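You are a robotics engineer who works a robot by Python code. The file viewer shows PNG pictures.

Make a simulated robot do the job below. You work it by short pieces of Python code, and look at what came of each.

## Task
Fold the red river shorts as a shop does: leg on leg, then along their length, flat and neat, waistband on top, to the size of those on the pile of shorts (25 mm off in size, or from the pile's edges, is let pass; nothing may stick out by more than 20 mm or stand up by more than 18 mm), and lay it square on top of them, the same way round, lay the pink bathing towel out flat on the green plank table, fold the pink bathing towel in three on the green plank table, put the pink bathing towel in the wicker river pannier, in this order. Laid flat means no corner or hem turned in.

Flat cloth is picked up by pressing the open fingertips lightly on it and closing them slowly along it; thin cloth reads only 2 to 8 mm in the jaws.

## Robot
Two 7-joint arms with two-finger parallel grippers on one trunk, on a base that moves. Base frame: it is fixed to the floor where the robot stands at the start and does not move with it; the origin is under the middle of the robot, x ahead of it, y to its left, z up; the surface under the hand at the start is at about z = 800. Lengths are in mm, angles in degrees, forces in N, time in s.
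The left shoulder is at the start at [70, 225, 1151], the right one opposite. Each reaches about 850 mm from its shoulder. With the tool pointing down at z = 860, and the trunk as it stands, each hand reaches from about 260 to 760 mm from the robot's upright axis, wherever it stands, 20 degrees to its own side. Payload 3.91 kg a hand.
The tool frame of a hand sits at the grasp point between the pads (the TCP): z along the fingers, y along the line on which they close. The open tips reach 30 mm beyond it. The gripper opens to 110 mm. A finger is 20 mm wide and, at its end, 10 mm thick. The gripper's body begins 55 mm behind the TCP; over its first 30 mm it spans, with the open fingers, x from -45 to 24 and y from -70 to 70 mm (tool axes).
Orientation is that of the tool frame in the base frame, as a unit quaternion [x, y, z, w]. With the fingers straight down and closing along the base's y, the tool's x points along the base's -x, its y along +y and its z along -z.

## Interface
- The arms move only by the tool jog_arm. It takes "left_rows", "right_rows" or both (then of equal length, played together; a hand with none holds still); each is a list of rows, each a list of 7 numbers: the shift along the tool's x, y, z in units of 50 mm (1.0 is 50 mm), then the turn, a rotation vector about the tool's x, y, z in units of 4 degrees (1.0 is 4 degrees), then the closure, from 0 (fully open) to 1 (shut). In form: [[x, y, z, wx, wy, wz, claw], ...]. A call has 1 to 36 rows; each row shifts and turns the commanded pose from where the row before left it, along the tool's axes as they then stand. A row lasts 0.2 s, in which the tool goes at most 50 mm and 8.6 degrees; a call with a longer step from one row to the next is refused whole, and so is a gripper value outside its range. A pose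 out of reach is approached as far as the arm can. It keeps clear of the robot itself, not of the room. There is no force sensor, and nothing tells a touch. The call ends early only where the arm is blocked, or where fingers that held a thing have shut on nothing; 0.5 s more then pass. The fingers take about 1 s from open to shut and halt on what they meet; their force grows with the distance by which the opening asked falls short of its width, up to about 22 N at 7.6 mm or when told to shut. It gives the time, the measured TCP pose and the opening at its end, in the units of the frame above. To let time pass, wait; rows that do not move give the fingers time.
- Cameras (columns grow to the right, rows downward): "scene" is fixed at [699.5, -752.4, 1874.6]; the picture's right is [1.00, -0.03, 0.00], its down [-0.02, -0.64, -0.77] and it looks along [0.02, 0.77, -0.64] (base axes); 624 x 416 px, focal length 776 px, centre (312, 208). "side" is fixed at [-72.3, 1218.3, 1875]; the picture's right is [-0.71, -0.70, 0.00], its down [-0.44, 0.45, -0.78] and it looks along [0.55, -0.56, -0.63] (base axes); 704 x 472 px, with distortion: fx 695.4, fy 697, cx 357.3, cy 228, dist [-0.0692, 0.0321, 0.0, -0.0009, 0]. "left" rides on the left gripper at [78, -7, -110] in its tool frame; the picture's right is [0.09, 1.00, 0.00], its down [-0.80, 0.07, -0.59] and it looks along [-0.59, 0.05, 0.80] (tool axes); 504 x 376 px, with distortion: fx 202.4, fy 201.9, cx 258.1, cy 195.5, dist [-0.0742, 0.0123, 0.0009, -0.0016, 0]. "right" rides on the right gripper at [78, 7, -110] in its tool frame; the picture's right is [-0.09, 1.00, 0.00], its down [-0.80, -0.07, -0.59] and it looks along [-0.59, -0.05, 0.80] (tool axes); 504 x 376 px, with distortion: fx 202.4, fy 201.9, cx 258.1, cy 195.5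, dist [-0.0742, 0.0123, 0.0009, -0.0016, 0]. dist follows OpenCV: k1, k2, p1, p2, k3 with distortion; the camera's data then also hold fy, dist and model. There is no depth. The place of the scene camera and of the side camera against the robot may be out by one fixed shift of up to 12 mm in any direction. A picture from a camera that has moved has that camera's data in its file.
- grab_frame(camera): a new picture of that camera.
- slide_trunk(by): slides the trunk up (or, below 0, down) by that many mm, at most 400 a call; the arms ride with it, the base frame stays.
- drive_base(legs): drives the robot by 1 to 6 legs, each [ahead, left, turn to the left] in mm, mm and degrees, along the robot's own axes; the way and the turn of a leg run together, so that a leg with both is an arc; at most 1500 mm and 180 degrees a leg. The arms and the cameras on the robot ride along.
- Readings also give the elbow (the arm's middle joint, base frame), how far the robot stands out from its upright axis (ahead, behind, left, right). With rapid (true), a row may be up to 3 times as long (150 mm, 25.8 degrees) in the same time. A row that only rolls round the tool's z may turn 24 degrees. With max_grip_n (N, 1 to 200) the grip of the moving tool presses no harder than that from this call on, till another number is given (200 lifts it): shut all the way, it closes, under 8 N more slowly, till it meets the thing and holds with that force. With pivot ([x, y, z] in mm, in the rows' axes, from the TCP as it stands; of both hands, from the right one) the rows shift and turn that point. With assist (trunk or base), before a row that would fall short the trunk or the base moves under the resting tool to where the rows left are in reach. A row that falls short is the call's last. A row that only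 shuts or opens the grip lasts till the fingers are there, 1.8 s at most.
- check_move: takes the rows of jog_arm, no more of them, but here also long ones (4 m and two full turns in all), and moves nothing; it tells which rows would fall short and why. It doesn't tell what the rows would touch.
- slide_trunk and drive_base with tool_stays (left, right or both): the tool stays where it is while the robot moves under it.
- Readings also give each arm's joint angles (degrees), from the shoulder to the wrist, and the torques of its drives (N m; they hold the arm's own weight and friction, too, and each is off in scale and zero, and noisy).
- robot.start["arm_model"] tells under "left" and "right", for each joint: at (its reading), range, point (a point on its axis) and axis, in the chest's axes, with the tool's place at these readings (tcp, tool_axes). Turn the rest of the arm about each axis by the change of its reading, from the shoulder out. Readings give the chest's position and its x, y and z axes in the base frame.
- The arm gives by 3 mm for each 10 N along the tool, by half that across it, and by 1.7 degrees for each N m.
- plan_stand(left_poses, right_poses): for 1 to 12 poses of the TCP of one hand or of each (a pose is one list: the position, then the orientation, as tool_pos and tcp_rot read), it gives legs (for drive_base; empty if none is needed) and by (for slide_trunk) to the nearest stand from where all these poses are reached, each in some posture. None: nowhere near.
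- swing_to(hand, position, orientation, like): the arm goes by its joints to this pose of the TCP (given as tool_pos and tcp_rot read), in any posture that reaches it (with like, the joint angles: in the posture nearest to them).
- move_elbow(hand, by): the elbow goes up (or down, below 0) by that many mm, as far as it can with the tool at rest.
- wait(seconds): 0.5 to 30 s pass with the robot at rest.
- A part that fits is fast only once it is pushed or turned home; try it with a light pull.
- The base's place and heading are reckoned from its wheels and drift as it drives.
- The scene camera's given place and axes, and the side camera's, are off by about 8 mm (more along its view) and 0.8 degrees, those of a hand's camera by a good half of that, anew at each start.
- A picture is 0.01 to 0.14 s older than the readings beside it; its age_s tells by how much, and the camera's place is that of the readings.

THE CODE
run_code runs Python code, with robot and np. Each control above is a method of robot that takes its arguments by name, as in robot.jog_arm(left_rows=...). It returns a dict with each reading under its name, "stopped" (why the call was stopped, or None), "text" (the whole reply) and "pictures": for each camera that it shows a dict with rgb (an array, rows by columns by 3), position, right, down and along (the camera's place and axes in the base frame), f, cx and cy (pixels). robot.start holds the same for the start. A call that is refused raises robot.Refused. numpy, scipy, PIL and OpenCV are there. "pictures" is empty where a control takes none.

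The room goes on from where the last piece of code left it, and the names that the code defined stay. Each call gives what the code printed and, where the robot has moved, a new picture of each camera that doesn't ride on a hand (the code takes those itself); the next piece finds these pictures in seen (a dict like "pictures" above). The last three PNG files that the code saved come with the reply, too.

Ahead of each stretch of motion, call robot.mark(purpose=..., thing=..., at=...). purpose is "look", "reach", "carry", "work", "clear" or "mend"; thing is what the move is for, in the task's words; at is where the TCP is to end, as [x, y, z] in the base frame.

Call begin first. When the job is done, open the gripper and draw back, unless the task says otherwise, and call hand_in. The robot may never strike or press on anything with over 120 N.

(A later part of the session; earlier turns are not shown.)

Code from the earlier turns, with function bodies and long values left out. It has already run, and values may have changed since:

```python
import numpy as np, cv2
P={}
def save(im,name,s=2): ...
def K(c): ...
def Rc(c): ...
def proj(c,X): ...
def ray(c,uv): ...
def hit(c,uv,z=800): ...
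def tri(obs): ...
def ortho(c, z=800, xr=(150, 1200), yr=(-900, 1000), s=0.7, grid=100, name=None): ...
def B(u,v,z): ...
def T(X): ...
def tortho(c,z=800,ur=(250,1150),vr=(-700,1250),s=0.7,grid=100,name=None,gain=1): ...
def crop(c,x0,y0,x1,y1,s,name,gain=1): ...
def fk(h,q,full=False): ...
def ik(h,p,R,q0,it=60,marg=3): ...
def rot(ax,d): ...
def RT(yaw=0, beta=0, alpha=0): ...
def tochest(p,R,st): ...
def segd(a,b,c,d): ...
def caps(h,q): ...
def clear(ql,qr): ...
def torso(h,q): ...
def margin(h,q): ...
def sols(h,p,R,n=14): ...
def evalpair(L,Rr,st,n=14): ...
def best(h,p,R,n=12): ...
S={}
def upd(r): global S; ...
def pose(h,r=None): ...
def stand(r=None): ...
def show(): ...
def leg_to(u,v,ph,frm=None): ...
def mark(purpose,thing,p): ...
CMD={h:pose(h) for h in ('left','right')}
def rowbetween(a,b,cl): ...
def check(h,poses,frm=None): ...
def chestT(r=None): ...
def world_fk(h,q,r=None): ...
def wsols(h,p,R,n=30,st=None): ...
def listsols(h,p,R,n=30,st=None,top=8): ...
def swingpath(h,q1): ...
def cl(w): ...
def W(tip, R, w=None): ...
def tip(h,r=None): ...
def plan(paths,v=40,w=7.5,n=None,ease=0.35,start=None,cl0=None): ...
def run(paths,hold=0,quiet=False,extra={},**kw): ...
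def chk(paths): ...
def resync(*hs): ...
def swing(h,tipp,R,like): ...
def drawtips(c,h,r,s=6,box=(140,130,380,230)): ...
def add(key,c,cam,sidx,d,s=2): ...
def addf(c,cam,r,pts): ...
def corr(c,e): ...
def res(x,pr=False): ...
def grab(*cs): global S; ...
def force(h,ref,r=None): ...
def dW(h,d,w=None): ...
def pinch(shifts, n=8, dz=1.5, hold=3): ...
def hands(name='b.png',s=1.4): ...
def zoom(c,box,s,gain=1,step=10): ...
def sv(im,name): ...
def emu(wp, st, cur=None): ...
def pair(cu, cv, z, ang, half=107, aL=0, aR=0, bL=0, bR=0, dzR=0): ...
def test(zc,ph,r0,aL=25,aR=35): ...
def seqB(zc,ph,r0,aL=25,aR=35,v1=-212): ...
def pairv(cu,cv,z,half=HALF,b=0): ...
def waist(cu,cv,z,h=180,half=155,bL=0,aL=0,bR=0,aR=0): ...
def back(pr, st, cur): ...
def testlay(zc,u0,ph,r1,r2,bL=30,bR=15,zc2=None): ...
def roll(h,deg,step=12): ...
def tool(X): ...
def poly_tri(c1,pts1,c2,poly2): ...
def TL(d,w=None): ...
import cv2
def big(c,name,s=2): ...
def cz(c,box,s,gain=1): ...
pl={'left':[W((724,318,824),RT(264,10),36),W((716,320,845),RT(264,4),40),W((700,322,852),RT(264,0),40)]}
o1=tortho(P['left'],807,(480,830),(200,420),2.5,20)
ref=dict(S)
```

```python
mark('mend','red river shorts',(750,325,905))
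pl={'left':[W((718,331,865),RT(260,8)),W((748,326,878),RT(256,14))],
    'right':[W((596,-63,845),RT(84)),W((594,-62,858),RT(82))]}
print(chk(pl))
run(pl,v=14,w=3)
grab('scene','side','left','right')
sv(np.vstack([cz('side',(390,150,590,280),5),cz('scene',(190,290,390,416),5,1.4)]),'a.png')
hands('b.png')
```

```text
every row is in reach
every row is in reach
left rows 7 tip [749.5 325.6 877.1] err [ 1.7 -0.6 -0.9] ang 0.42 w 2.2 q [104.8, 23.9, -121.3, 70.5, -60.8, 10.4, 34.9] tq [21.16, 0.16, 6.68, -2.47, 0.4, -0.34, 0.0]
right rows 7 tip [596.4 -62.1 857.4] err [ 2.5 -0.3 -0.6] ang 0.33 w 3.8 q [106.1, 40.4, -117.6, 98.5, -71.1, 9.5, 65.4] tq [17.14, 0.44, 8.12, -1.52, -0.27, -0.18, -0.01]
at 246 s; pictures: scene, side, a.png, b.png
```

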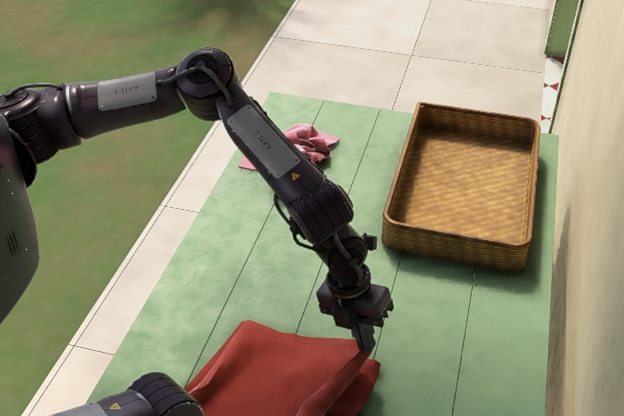

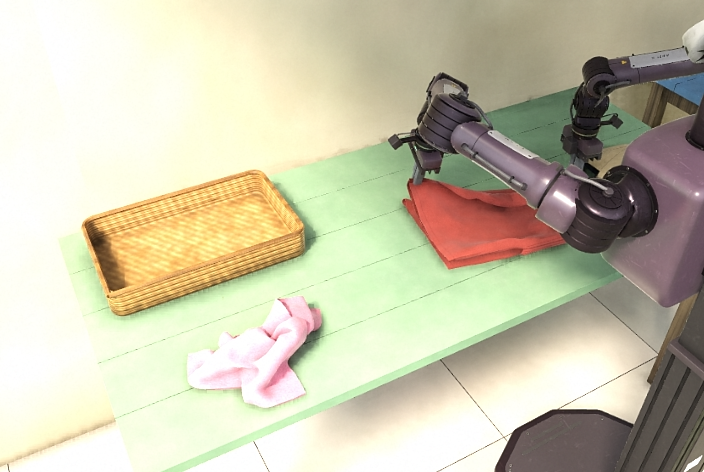

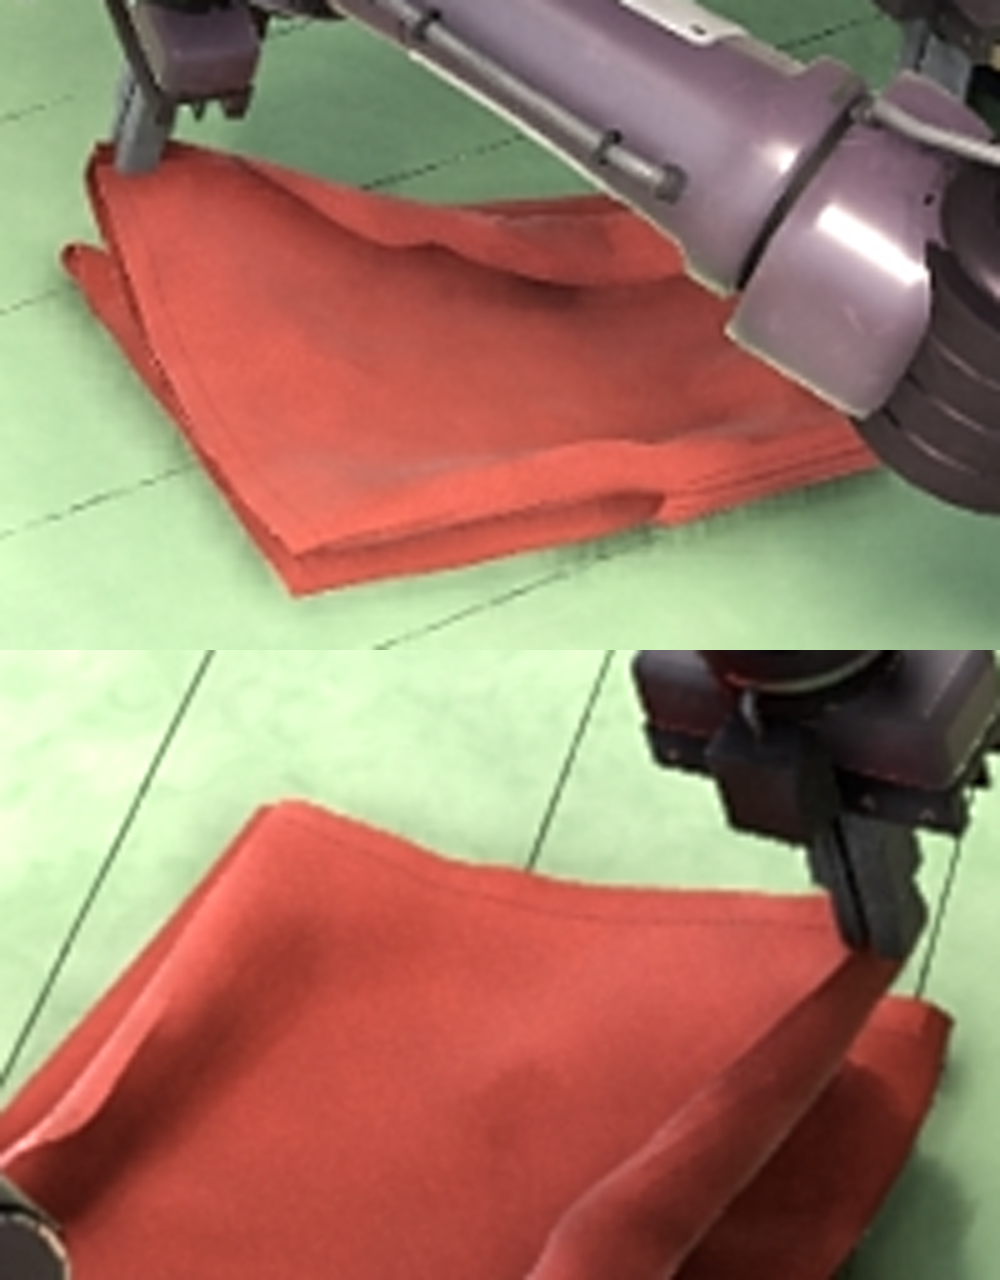

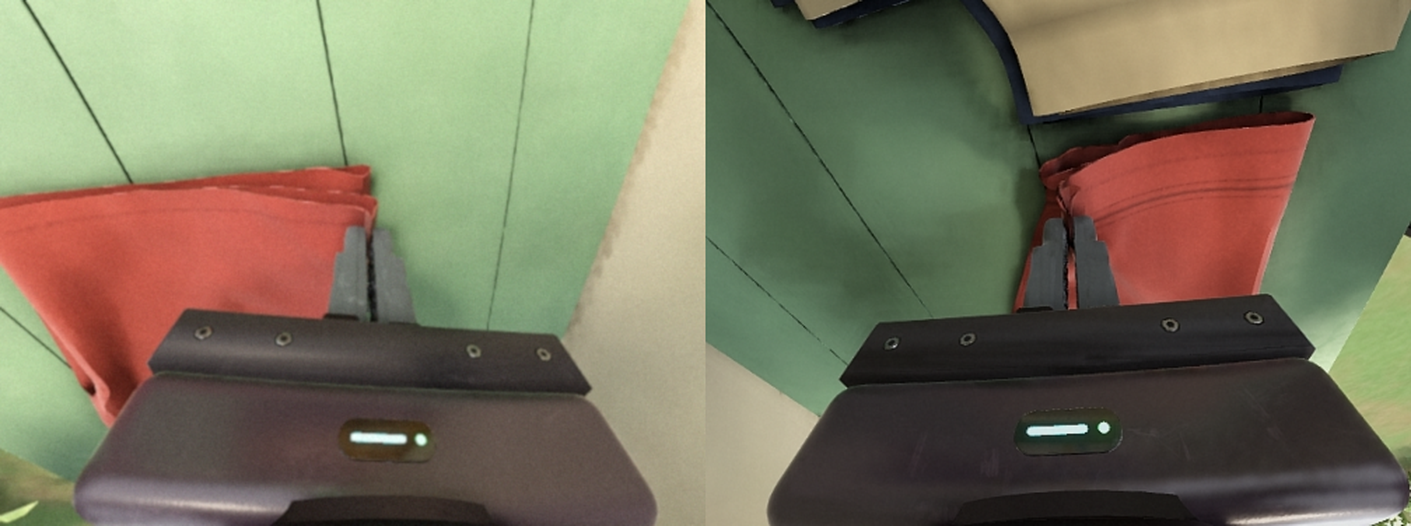

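```python
pl={'left':[W((755,348,882),RT(254,15))],
    'right':[W((592,-72,864),RT(80))]}
print(chk(pl))
ref=dict(S)
run(pl,v=7,w=3)
print(force('left',ref),force('right',ref))
grab('scene','side','left','right')
sv(np.vstack([cz('side',(390,150,590,280),5),cz('scene',(190,290,390,416),5,1.4)]),'a.png')
hands('b.png')
```

```text
every row is in reach
every row is in reach
left rows 6 tip [756.8 347.3 881.1] err [ 2.  -0.7 -0.9] ang 0.3 w 2.2 q [106.4, 25.8, -123.7, 70.6, -58.6, 11.8, 31.2] tq [20.71, -0.07, 6.01, -3.24, 0.21, -0.69, 0.01]
right rows 6 tip [594.  -72.1 863.6] err [ 2.  -0.2 -0.4] ang 0.22 w 3.8 q [108.4, 41.8, -119.3, 99.8, -70.9, 10.5, 66.7] tq [16.68, -0.45, 7.14, -2.31, -0.66, -0.07, -0.08]
[-2.1 -0.5  1.9] [-1.1  0.4  2.4]
at 248 s; pictures: scene, side, a.png, b.png
```

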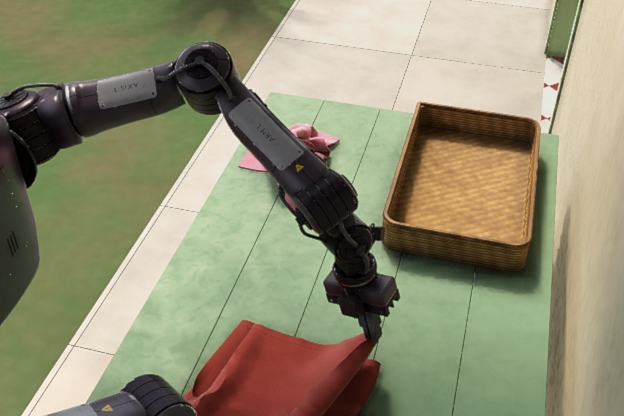

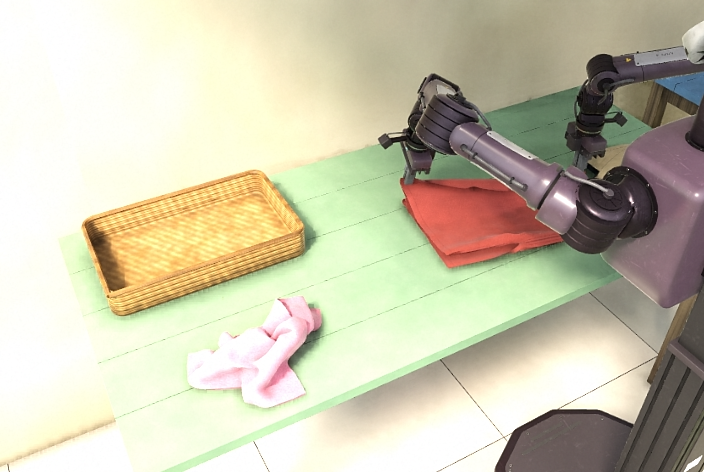

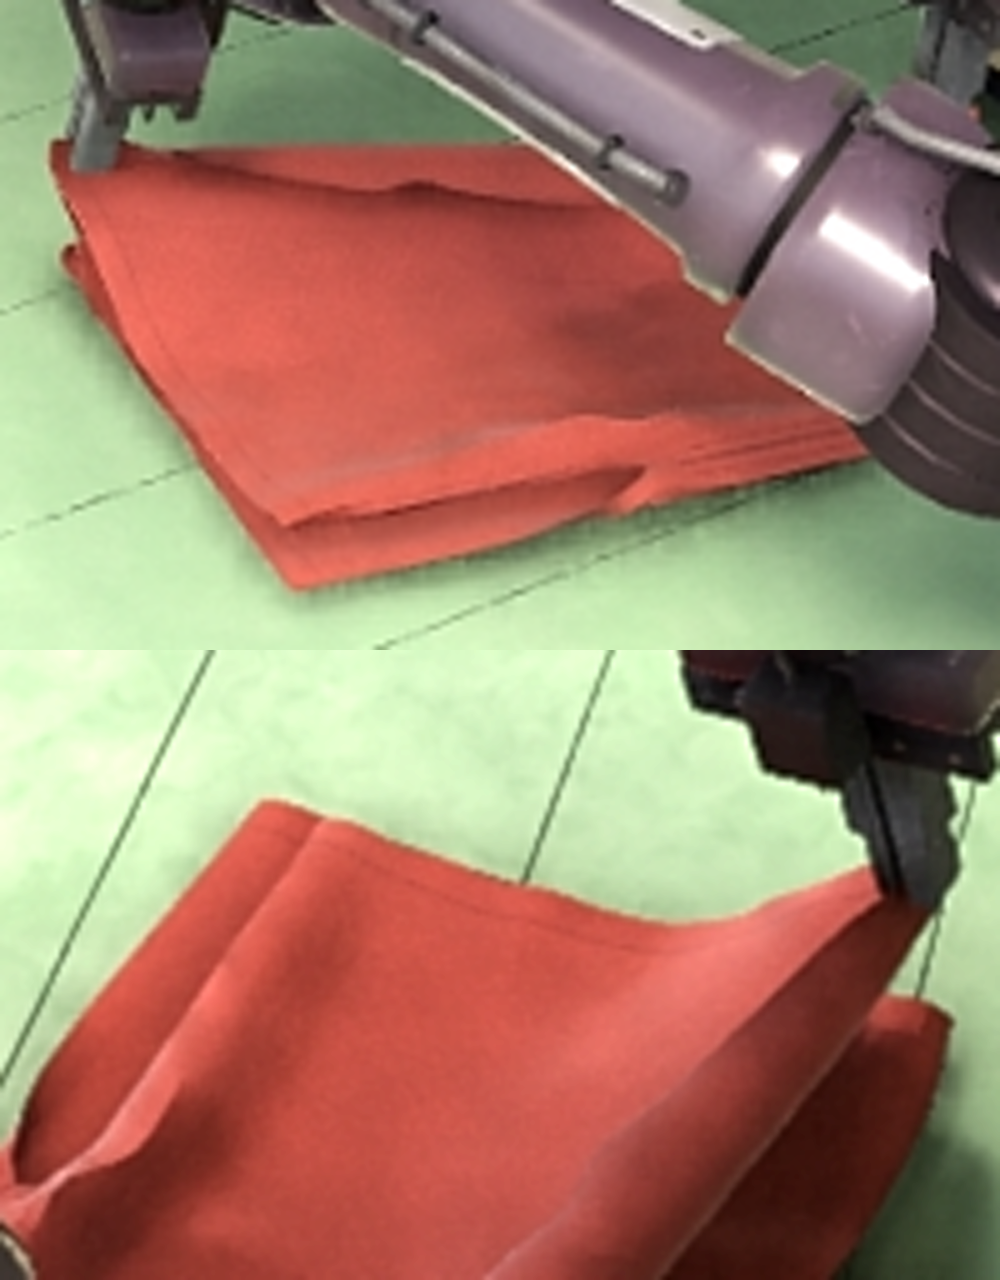

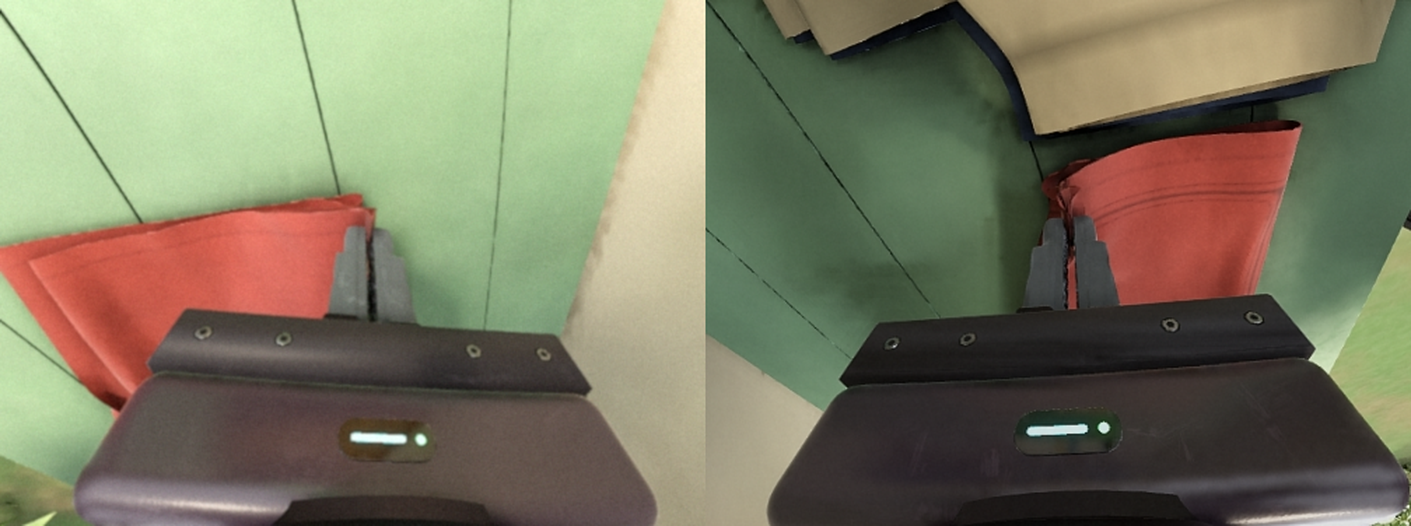

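```python
mark('work','red river shorts',(762,343,848))
pl={'left':[W((762,346,850),RT(256,16)),W((764,342,818),RT(258,18))],
    'right':[W((599,-72,840),RT(81)),W((603,-72,818),RT(82))]}
print(chk(pl))
run(pl,v=12,w=3)
grab('scene','side','left','right')
sv(np.vstack([cz('side',(390,150,590,280),5),cz('scene',(190,290,390,416),5,1.4)]),'a.png')
hands('b.png')
```

```text
every row is in reach
every row is in reach
left rows 8 tip [765.7 341.7 817.2] err [ 1.9 -0.2 -0.7] ang 0.28 w 2.2 q [98.1, 25.0, -123.1, 67.9, -51.8, 4.8, 34.7] tq [20.31, -0.29, 6.45, -1.99, 0.44, -0.27, -0.01]
right rows 8 tip [605.1 -72.1 818.8] err [2.1 0.  0.8] ang 0.32 w 3.8 q [102.7, 38.9, -120.8, 94.4, -66.7, 7.8, 63.3] tq [16.19, 0.57, 6.56, -0.72, -0.1, -0.08, -0.02]
at 250 s; pictures: scene, side, a.png, b.png
```

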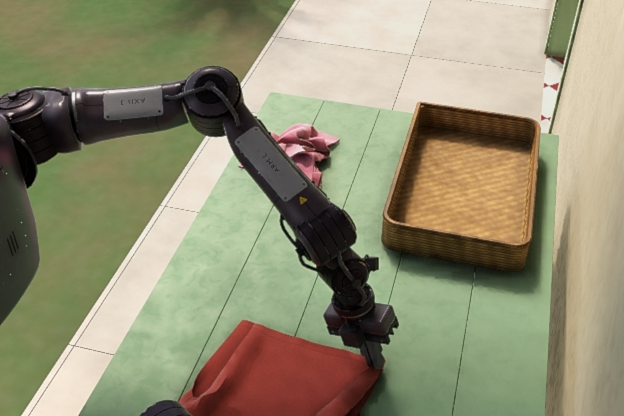

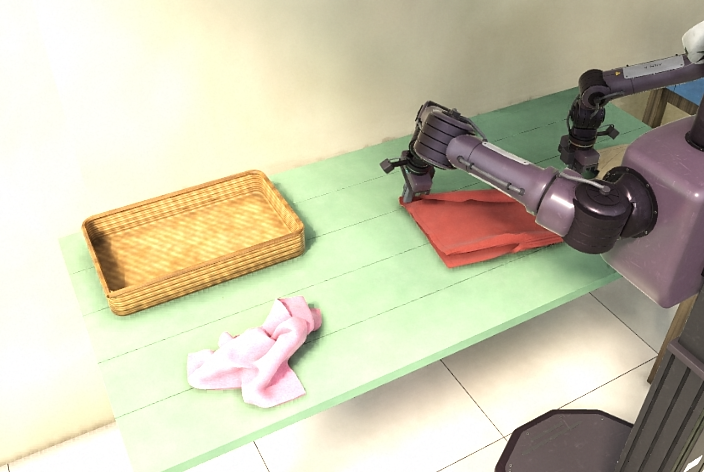

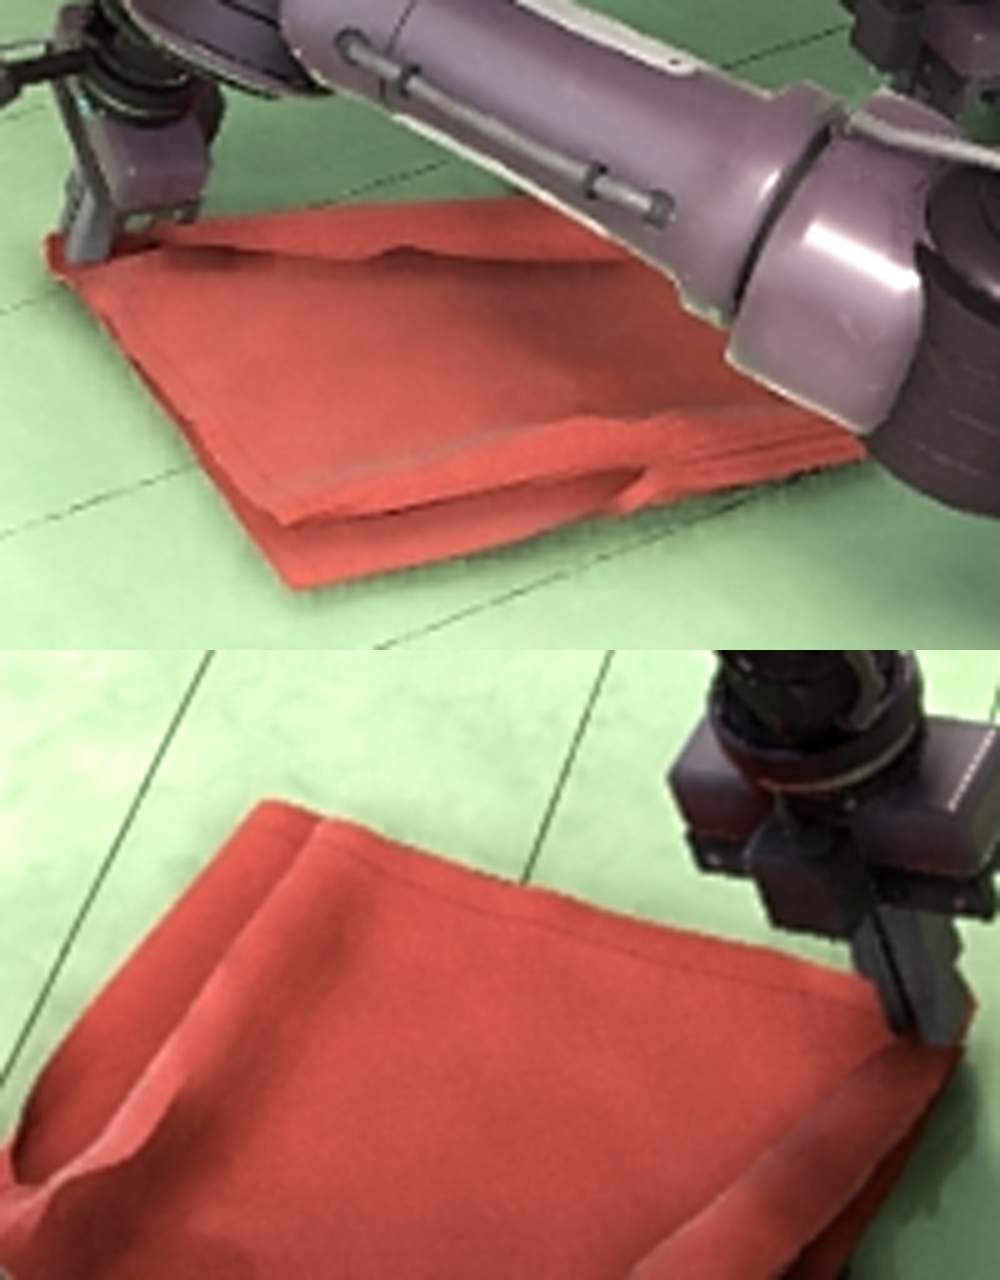

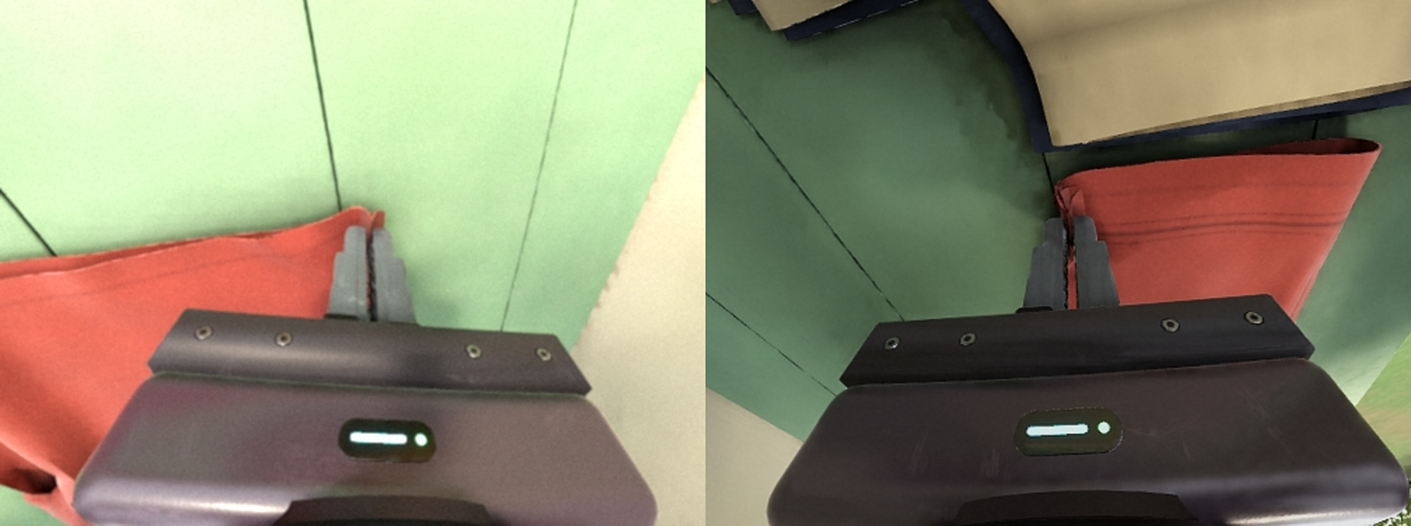

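```python
p1={'left':[W((766,342,817),RT(258,18),34)],'right':[W((605,-72,818),RT(82),34)]}
p2={'left':[W((756,343,862),RT(260,16),50),W((680,335,930),RT(300,8),80),W((600,320,955),RT(350,0),100)],
    'right':[W((604,-70,860),RT(84),50),W((590,-10,925),RT(120,4),80),W((575,95,940),RT(160,8),100)]}
chk({h:p1[h]+p2[h] for h in p1})
mark('clear','red river shorts',(600,320,985))
run(p1,n=3,hold=1,quiet=True)
run(p2,v=35,w=8)
grab('scene','side','left','right')
hands('b.png')
o1=tortho(P['left'],807,(380,830),(-150,430),1.2,50)
o2=tortho(P['right'],807,(380,830),(-150,430),1.2,50)
sv(np.hstack([o1,o2]),'a.png')
```

```text
every row is in reach
left rows 15 tip [602.  319.9 954.6] err [ 2.  -0.2 -0.4] ang 0.17 w 99.0 q [121.8, 33.3, -121.3, 98.0, -74.0, 24.0, 140.2] tq [16.28, -0.82, 7.03, -2.7, 0.0, 0.04, -0.01]
right rows 15 tip [577.6  96.4 939.5] err [ 2.7  1.4 -0.5] ang 0.12 w 99.8 q [118.6, 18.5, -114.1, 103.9, -68.7, 14.6, 14.6] tq [15.83, 2.63, 7.24, -3.13, 0.02, -0.19, 0.0]
at 261 s; pictures: scene, side, b.png, a.png
```

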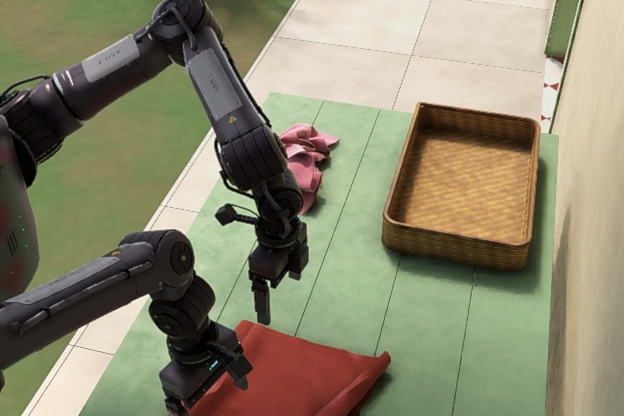

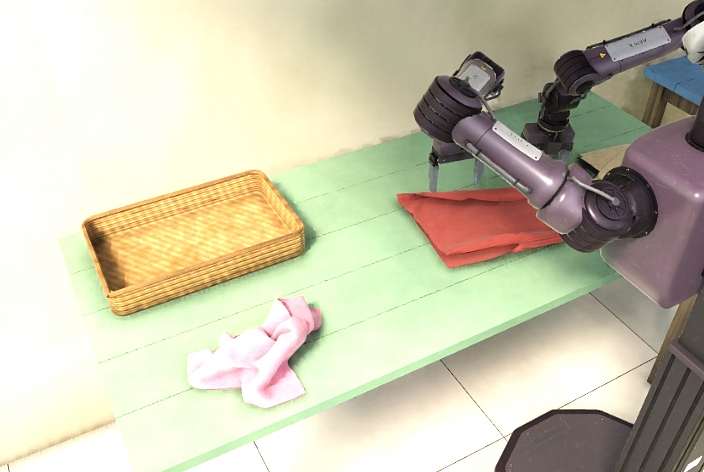

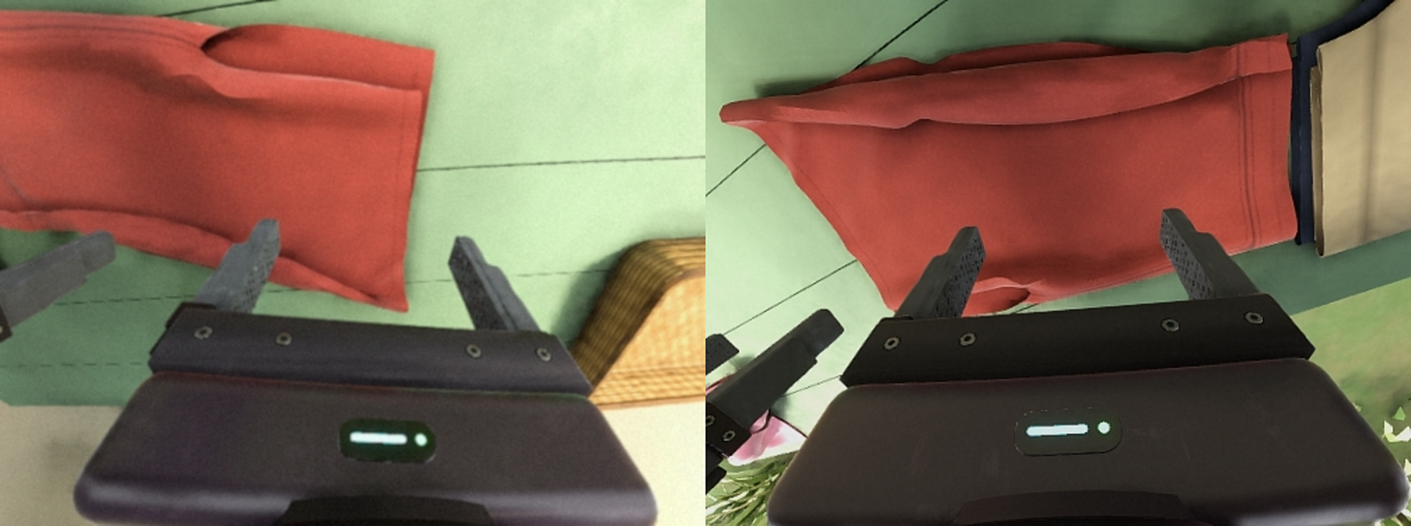

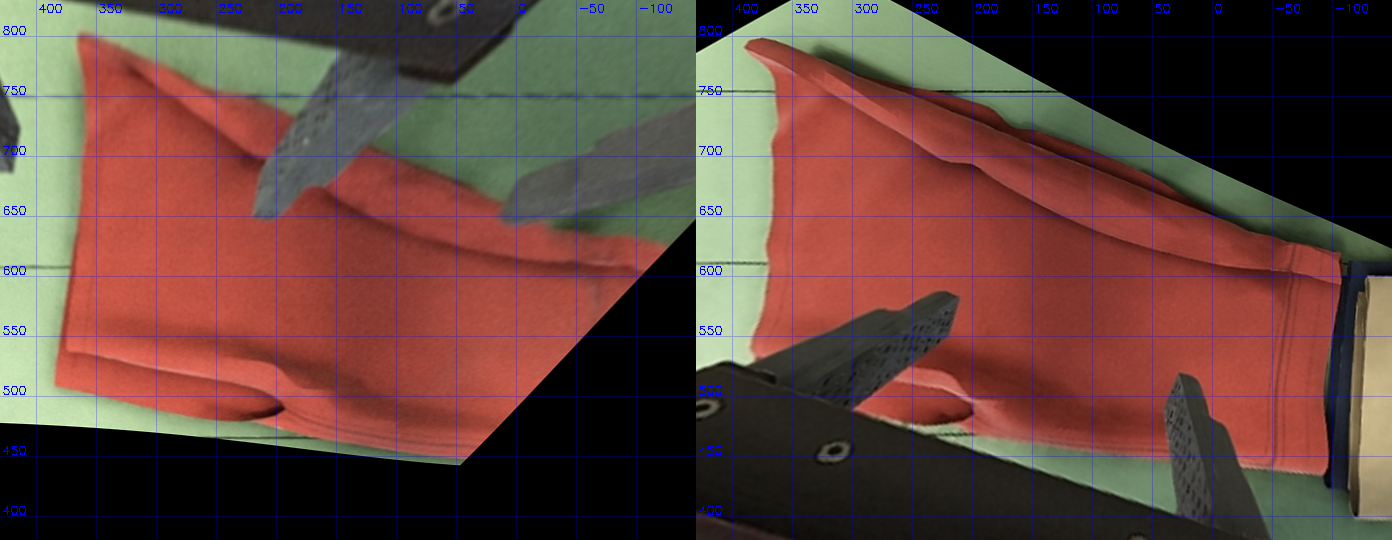

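```python
pl={'right':[W((590,150,850),RT(160,8),100),W((605,155,813),RT(160,8),100),W((680,128,812),RT(160,11),100),W((745,104,812),RT(160,15),100),W((765,96,850),RT(160,18),100),W((690,70,935),RT(166,14),100)]}
plL={'left':[W((585,345,955),RT(350,0),100)]}
chk(pl)
# distance between the hands on the way
print([round(np.linalg.norm(x[0][:2]-CMD['left'][0][:2])) for x in pl['right']])
```

```text
every row is in reach
[171, 165, 206, 256, 273, 263]
at 261 s; pictures: scene, side
```

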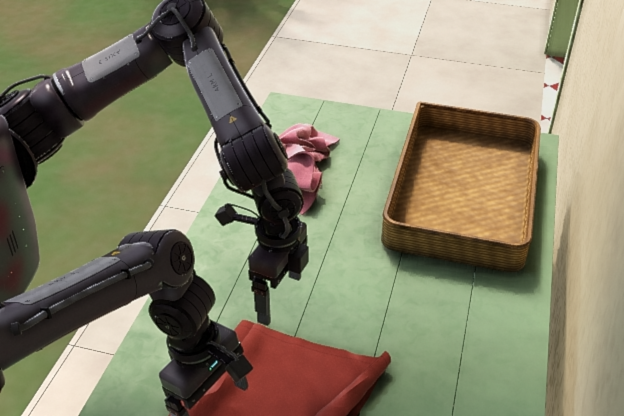

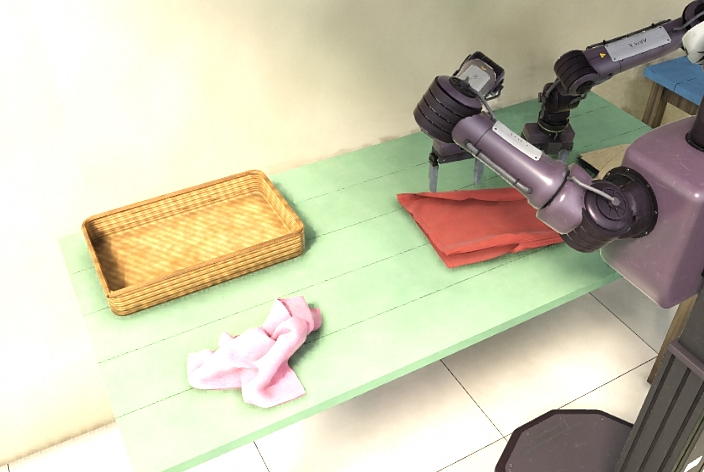

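```python
mark('work','red river shorts',(745,104,842))
p1={'right':[W((590,148,850),RT(160,8),100),W((605,153,814),RT(160,8),100)],
    'left':[W((580,345,950),RT(320),80),W((565,350,945),RT(300),70)]}
p2={'right':[W((680,128,812),RT(160,11),100),W((745,104,812),RT(160,15),100),W((765,96,850),RT(160,18),100),W((660,60,935),RT(164,12),100)],
    'left':[W((556,350,940),RT(280),60),W((550,350,935),RT(264),46),W((550,350,935),RT(262),46),W((550,350,935),RT(262),46)]}
t=chk({h:p1[h]+p2[h] for h in p1})
if 'every row' in t:
    run(p1,v=30,quiet=True)
    run(p2,v=18)
grab('scene','side','left','right')
hands('b.png')
o1=tortho(P['left'],807,(380,830),(-150,430),1.2,50)
o2=tortho(P['right'],807,(380,830),(-150,430),1.2,50)
sv(np.hstack([o1,o2]),'a.png')
```

```text
every row is in reach
right rows 21 tip [661.8  62.2 934.5] err [ 1.8  2.2 -0.4] ang 0.23 w 99.8 q [115.8, 19.3, -118.1, 90.7, -66.5, 12.5, -2.9] tq [18.81, 2.07, 7.63, -3.47, -0.02, -0.19, -0.04]
left rows 21 tip [551.4 349.2 935.1] err [ 1.5 -0.8  0.1] ang 0.32 w 47.0 q [130.2, 40.2, -131.8, 112.3, -66.2, 22.3, 57.0] tq [14.13, -2.81, 6.29, -2.3, 0.0, -0.04, 0.0]
at 268 s; pictures: scene, side, b.png, a.png
```

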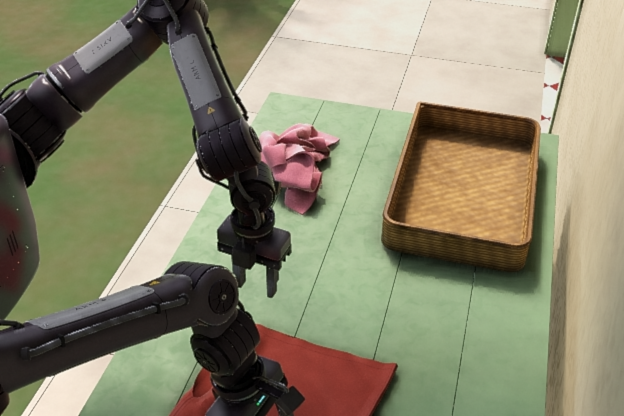

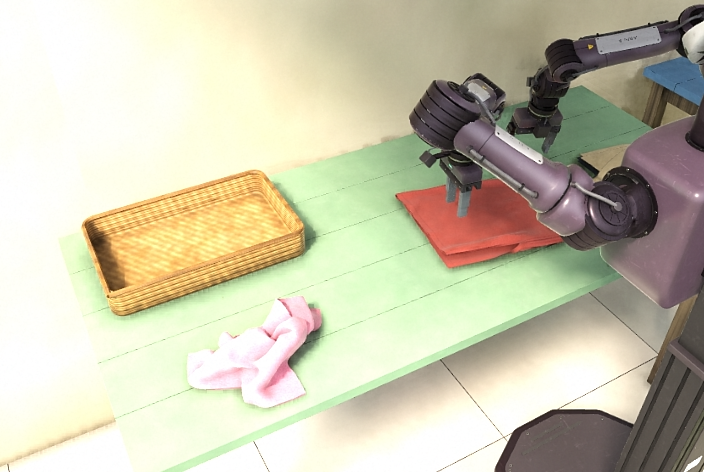

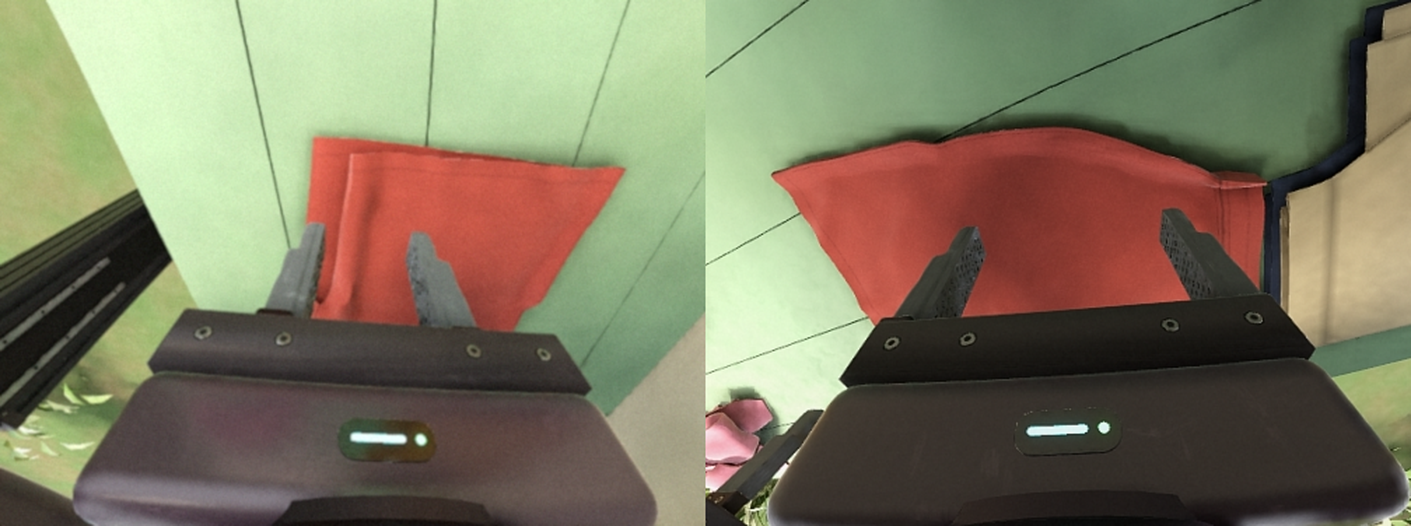

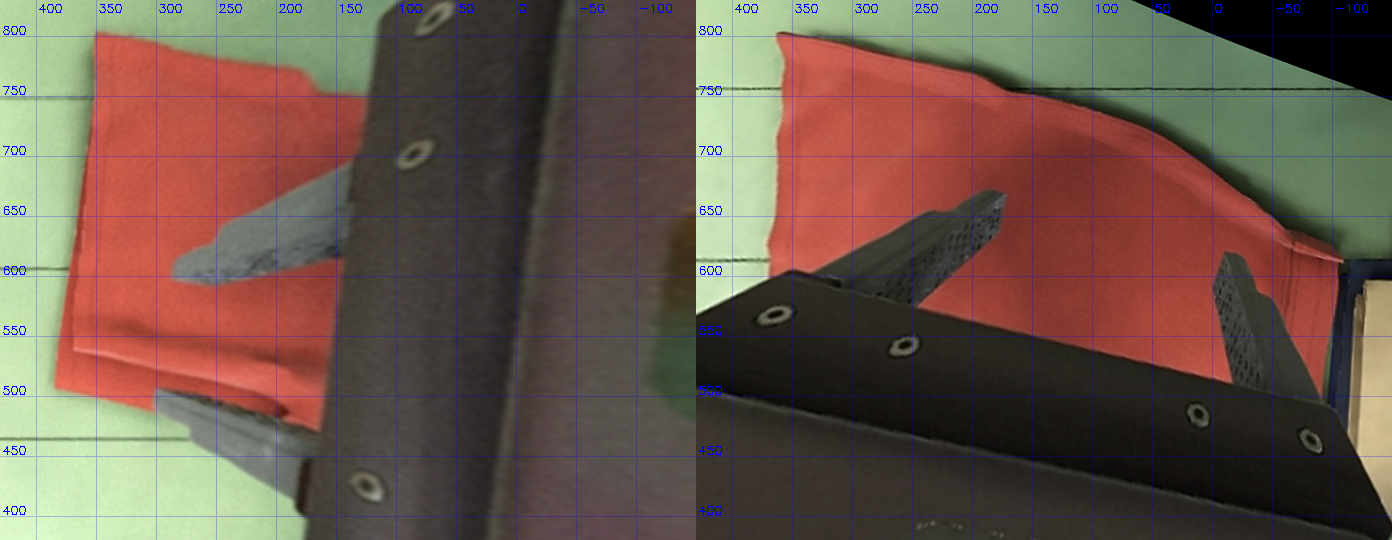

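```python
mark('mend','red river shorts',(533,280,835))
pl={'left':[W((540,300,880),RT(260),34),W((534,278,850),RT(260),30)],
    'right':[W((540,30,900),RT(170,4),100),W((497,20,850),RT(173),100)]}
t=chk(pl)
if 'every row' in t: run(pl,v=30)
grab('scene','side','left','right')
hands('b.png')
o1=tortho(P['left'],808,(430,630),(200,400),3,20)
o2=tortho(P['right'],808,(400,700),(-130,250),2,20)
sv(np.hstack([o1,o2]),'a.png')
```

```text
every row is in reach
left rows 9 tip [535.  277.7 850.2] err [ 1.2 -0.3  0.2] ang 0.37 w 30.1 q [113.4, 30.7, -125.8, 110.8, -61.7, 10.7, 66.0] tq [15.18, 0.09, 6.25, -0.77, 0.07, -0.13, -0.04]
right rows 9 tip [498.7  21.1 850. ] err [1.6 1.  0. ] ang 0.29 w 99.8 q [111.1, 32.3, -121.4, 118.3, -64.3, 6.3, 0.3] tq [14.75, 0.14, 6.87, -1.14, -0.09, -0.08, -0.05]
at 271 s; pictures: scene, side, b.png, a.png
```

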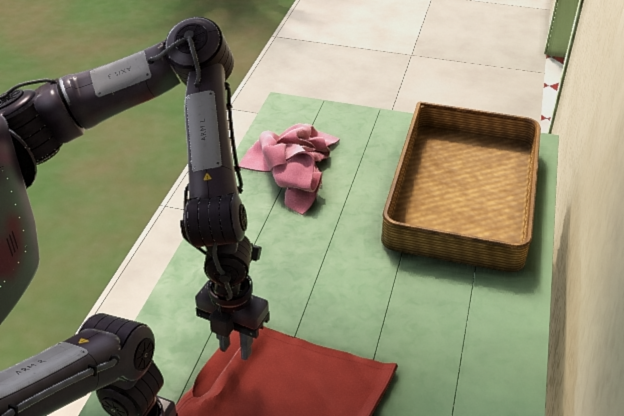

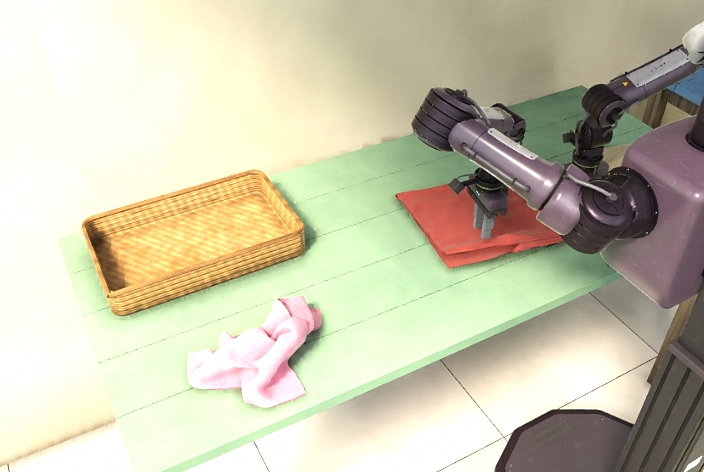

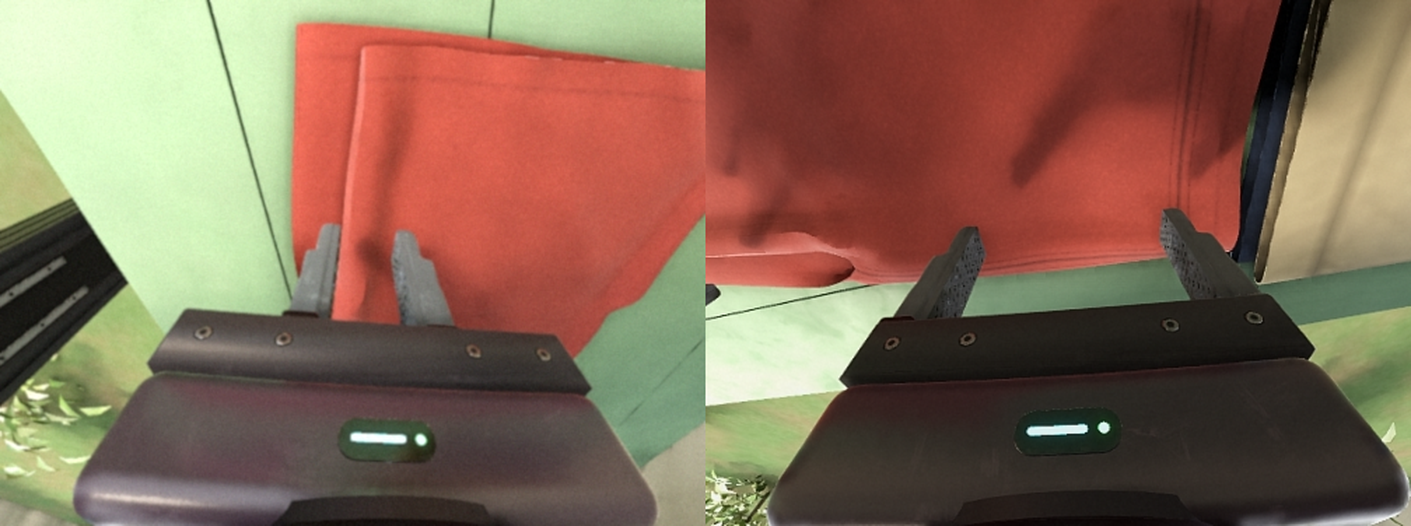

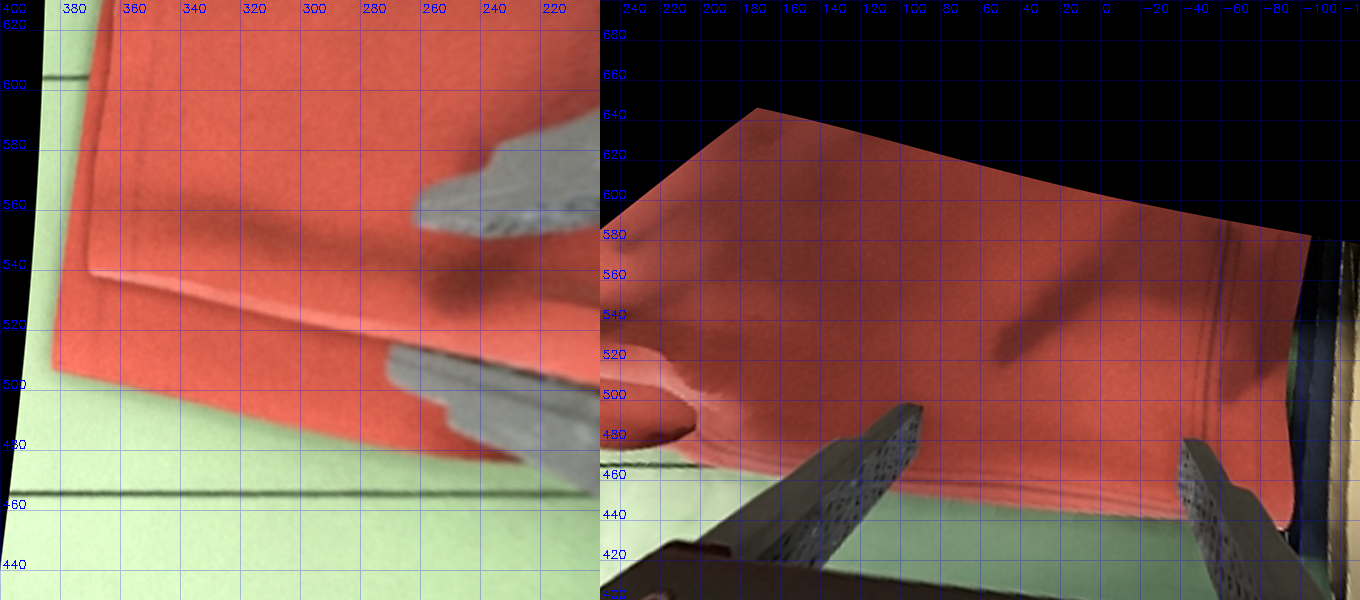

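```python
ref=dict(S)
run({'left':[W((526,280,822),RT(260,2),28),W((525.5,280,803.0),RT(260,2),28)],
     'right':[W((496,20,822),RT(173),100),W((496,20,803.8),RT(173),100)]},v=12,hold=1)
print(force('left',ref),force('right',ref))
pinch({'left':(12.5,-2.2,0)},n=6,dz=0.8)
grab('left')
w=S['left_width']
if w>1.5:
    run({'left':[dW('left',(-8,1,8)),dW('left',(-35,4,9))],'right':[dW('right',(-7,1,0)),dW('right',(-30,3.5,0))]},v=7)
grab('scene','side','left','right')
hands('b.png')
o1=tortho(P['left'],808,(430,830),(200,400),2,20)
o2=tortho(P['side'],808,(400,830),(-130,400),800/430,50)
sv(np.hstack([o1,o2[:800]]),'a.png')
```

```text
left rows 8 tip [526.2 280.4 804.4] err [0.7 0.3 1.4] ang 0.36 w 27.0 q [108.4, 30.1, -129.0, 111.4, -57.0, 2.5, 66.7] tq [14.7, -0.45, 5.69, 0.02, 0.21, 0.02, -0.01]
right rows 8 tip [497.8  20.8 805.7] err [1.7 0.8 1.9] ang 0.35 w 100.0 q [105.2, 30.5, -124.0, 115.0, -61.0, 1.0, -1.3] tq [13.45, 0.06, 5.41, -0.64, 0.18, 0.05, -0.06]
[1.4 0.3 0.6] [0.7 0.2 3.9]
left tip [538.1 278.  804.9] err [0.3 0.2 1.1] w 6.6
left rows 8 tip [504.3 282.3 813. ] err [1.6 0.4 0.2] ang 0.5 w 2.6 q [109.3, 32.7, -128.0, 116.5, -58.5, 1.2, 68.7] tq [14.18, -0.73, 5.94, 0.39, 0.0, -0.02, 0.04]
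right rows 8 tip [469.1  24.6 805.6] err [3.1 1.4 1.8] ang 0.47 w 99.8 q [105.3, 30.3, -124.1, 120.2, -61.2, -1.5, 3.2] tq [12.46, 0.85, 4.86, 0.94, 0.14, 0.26, -0.06]
at 278 s; pictures: scene, side, b.png, a.png
```

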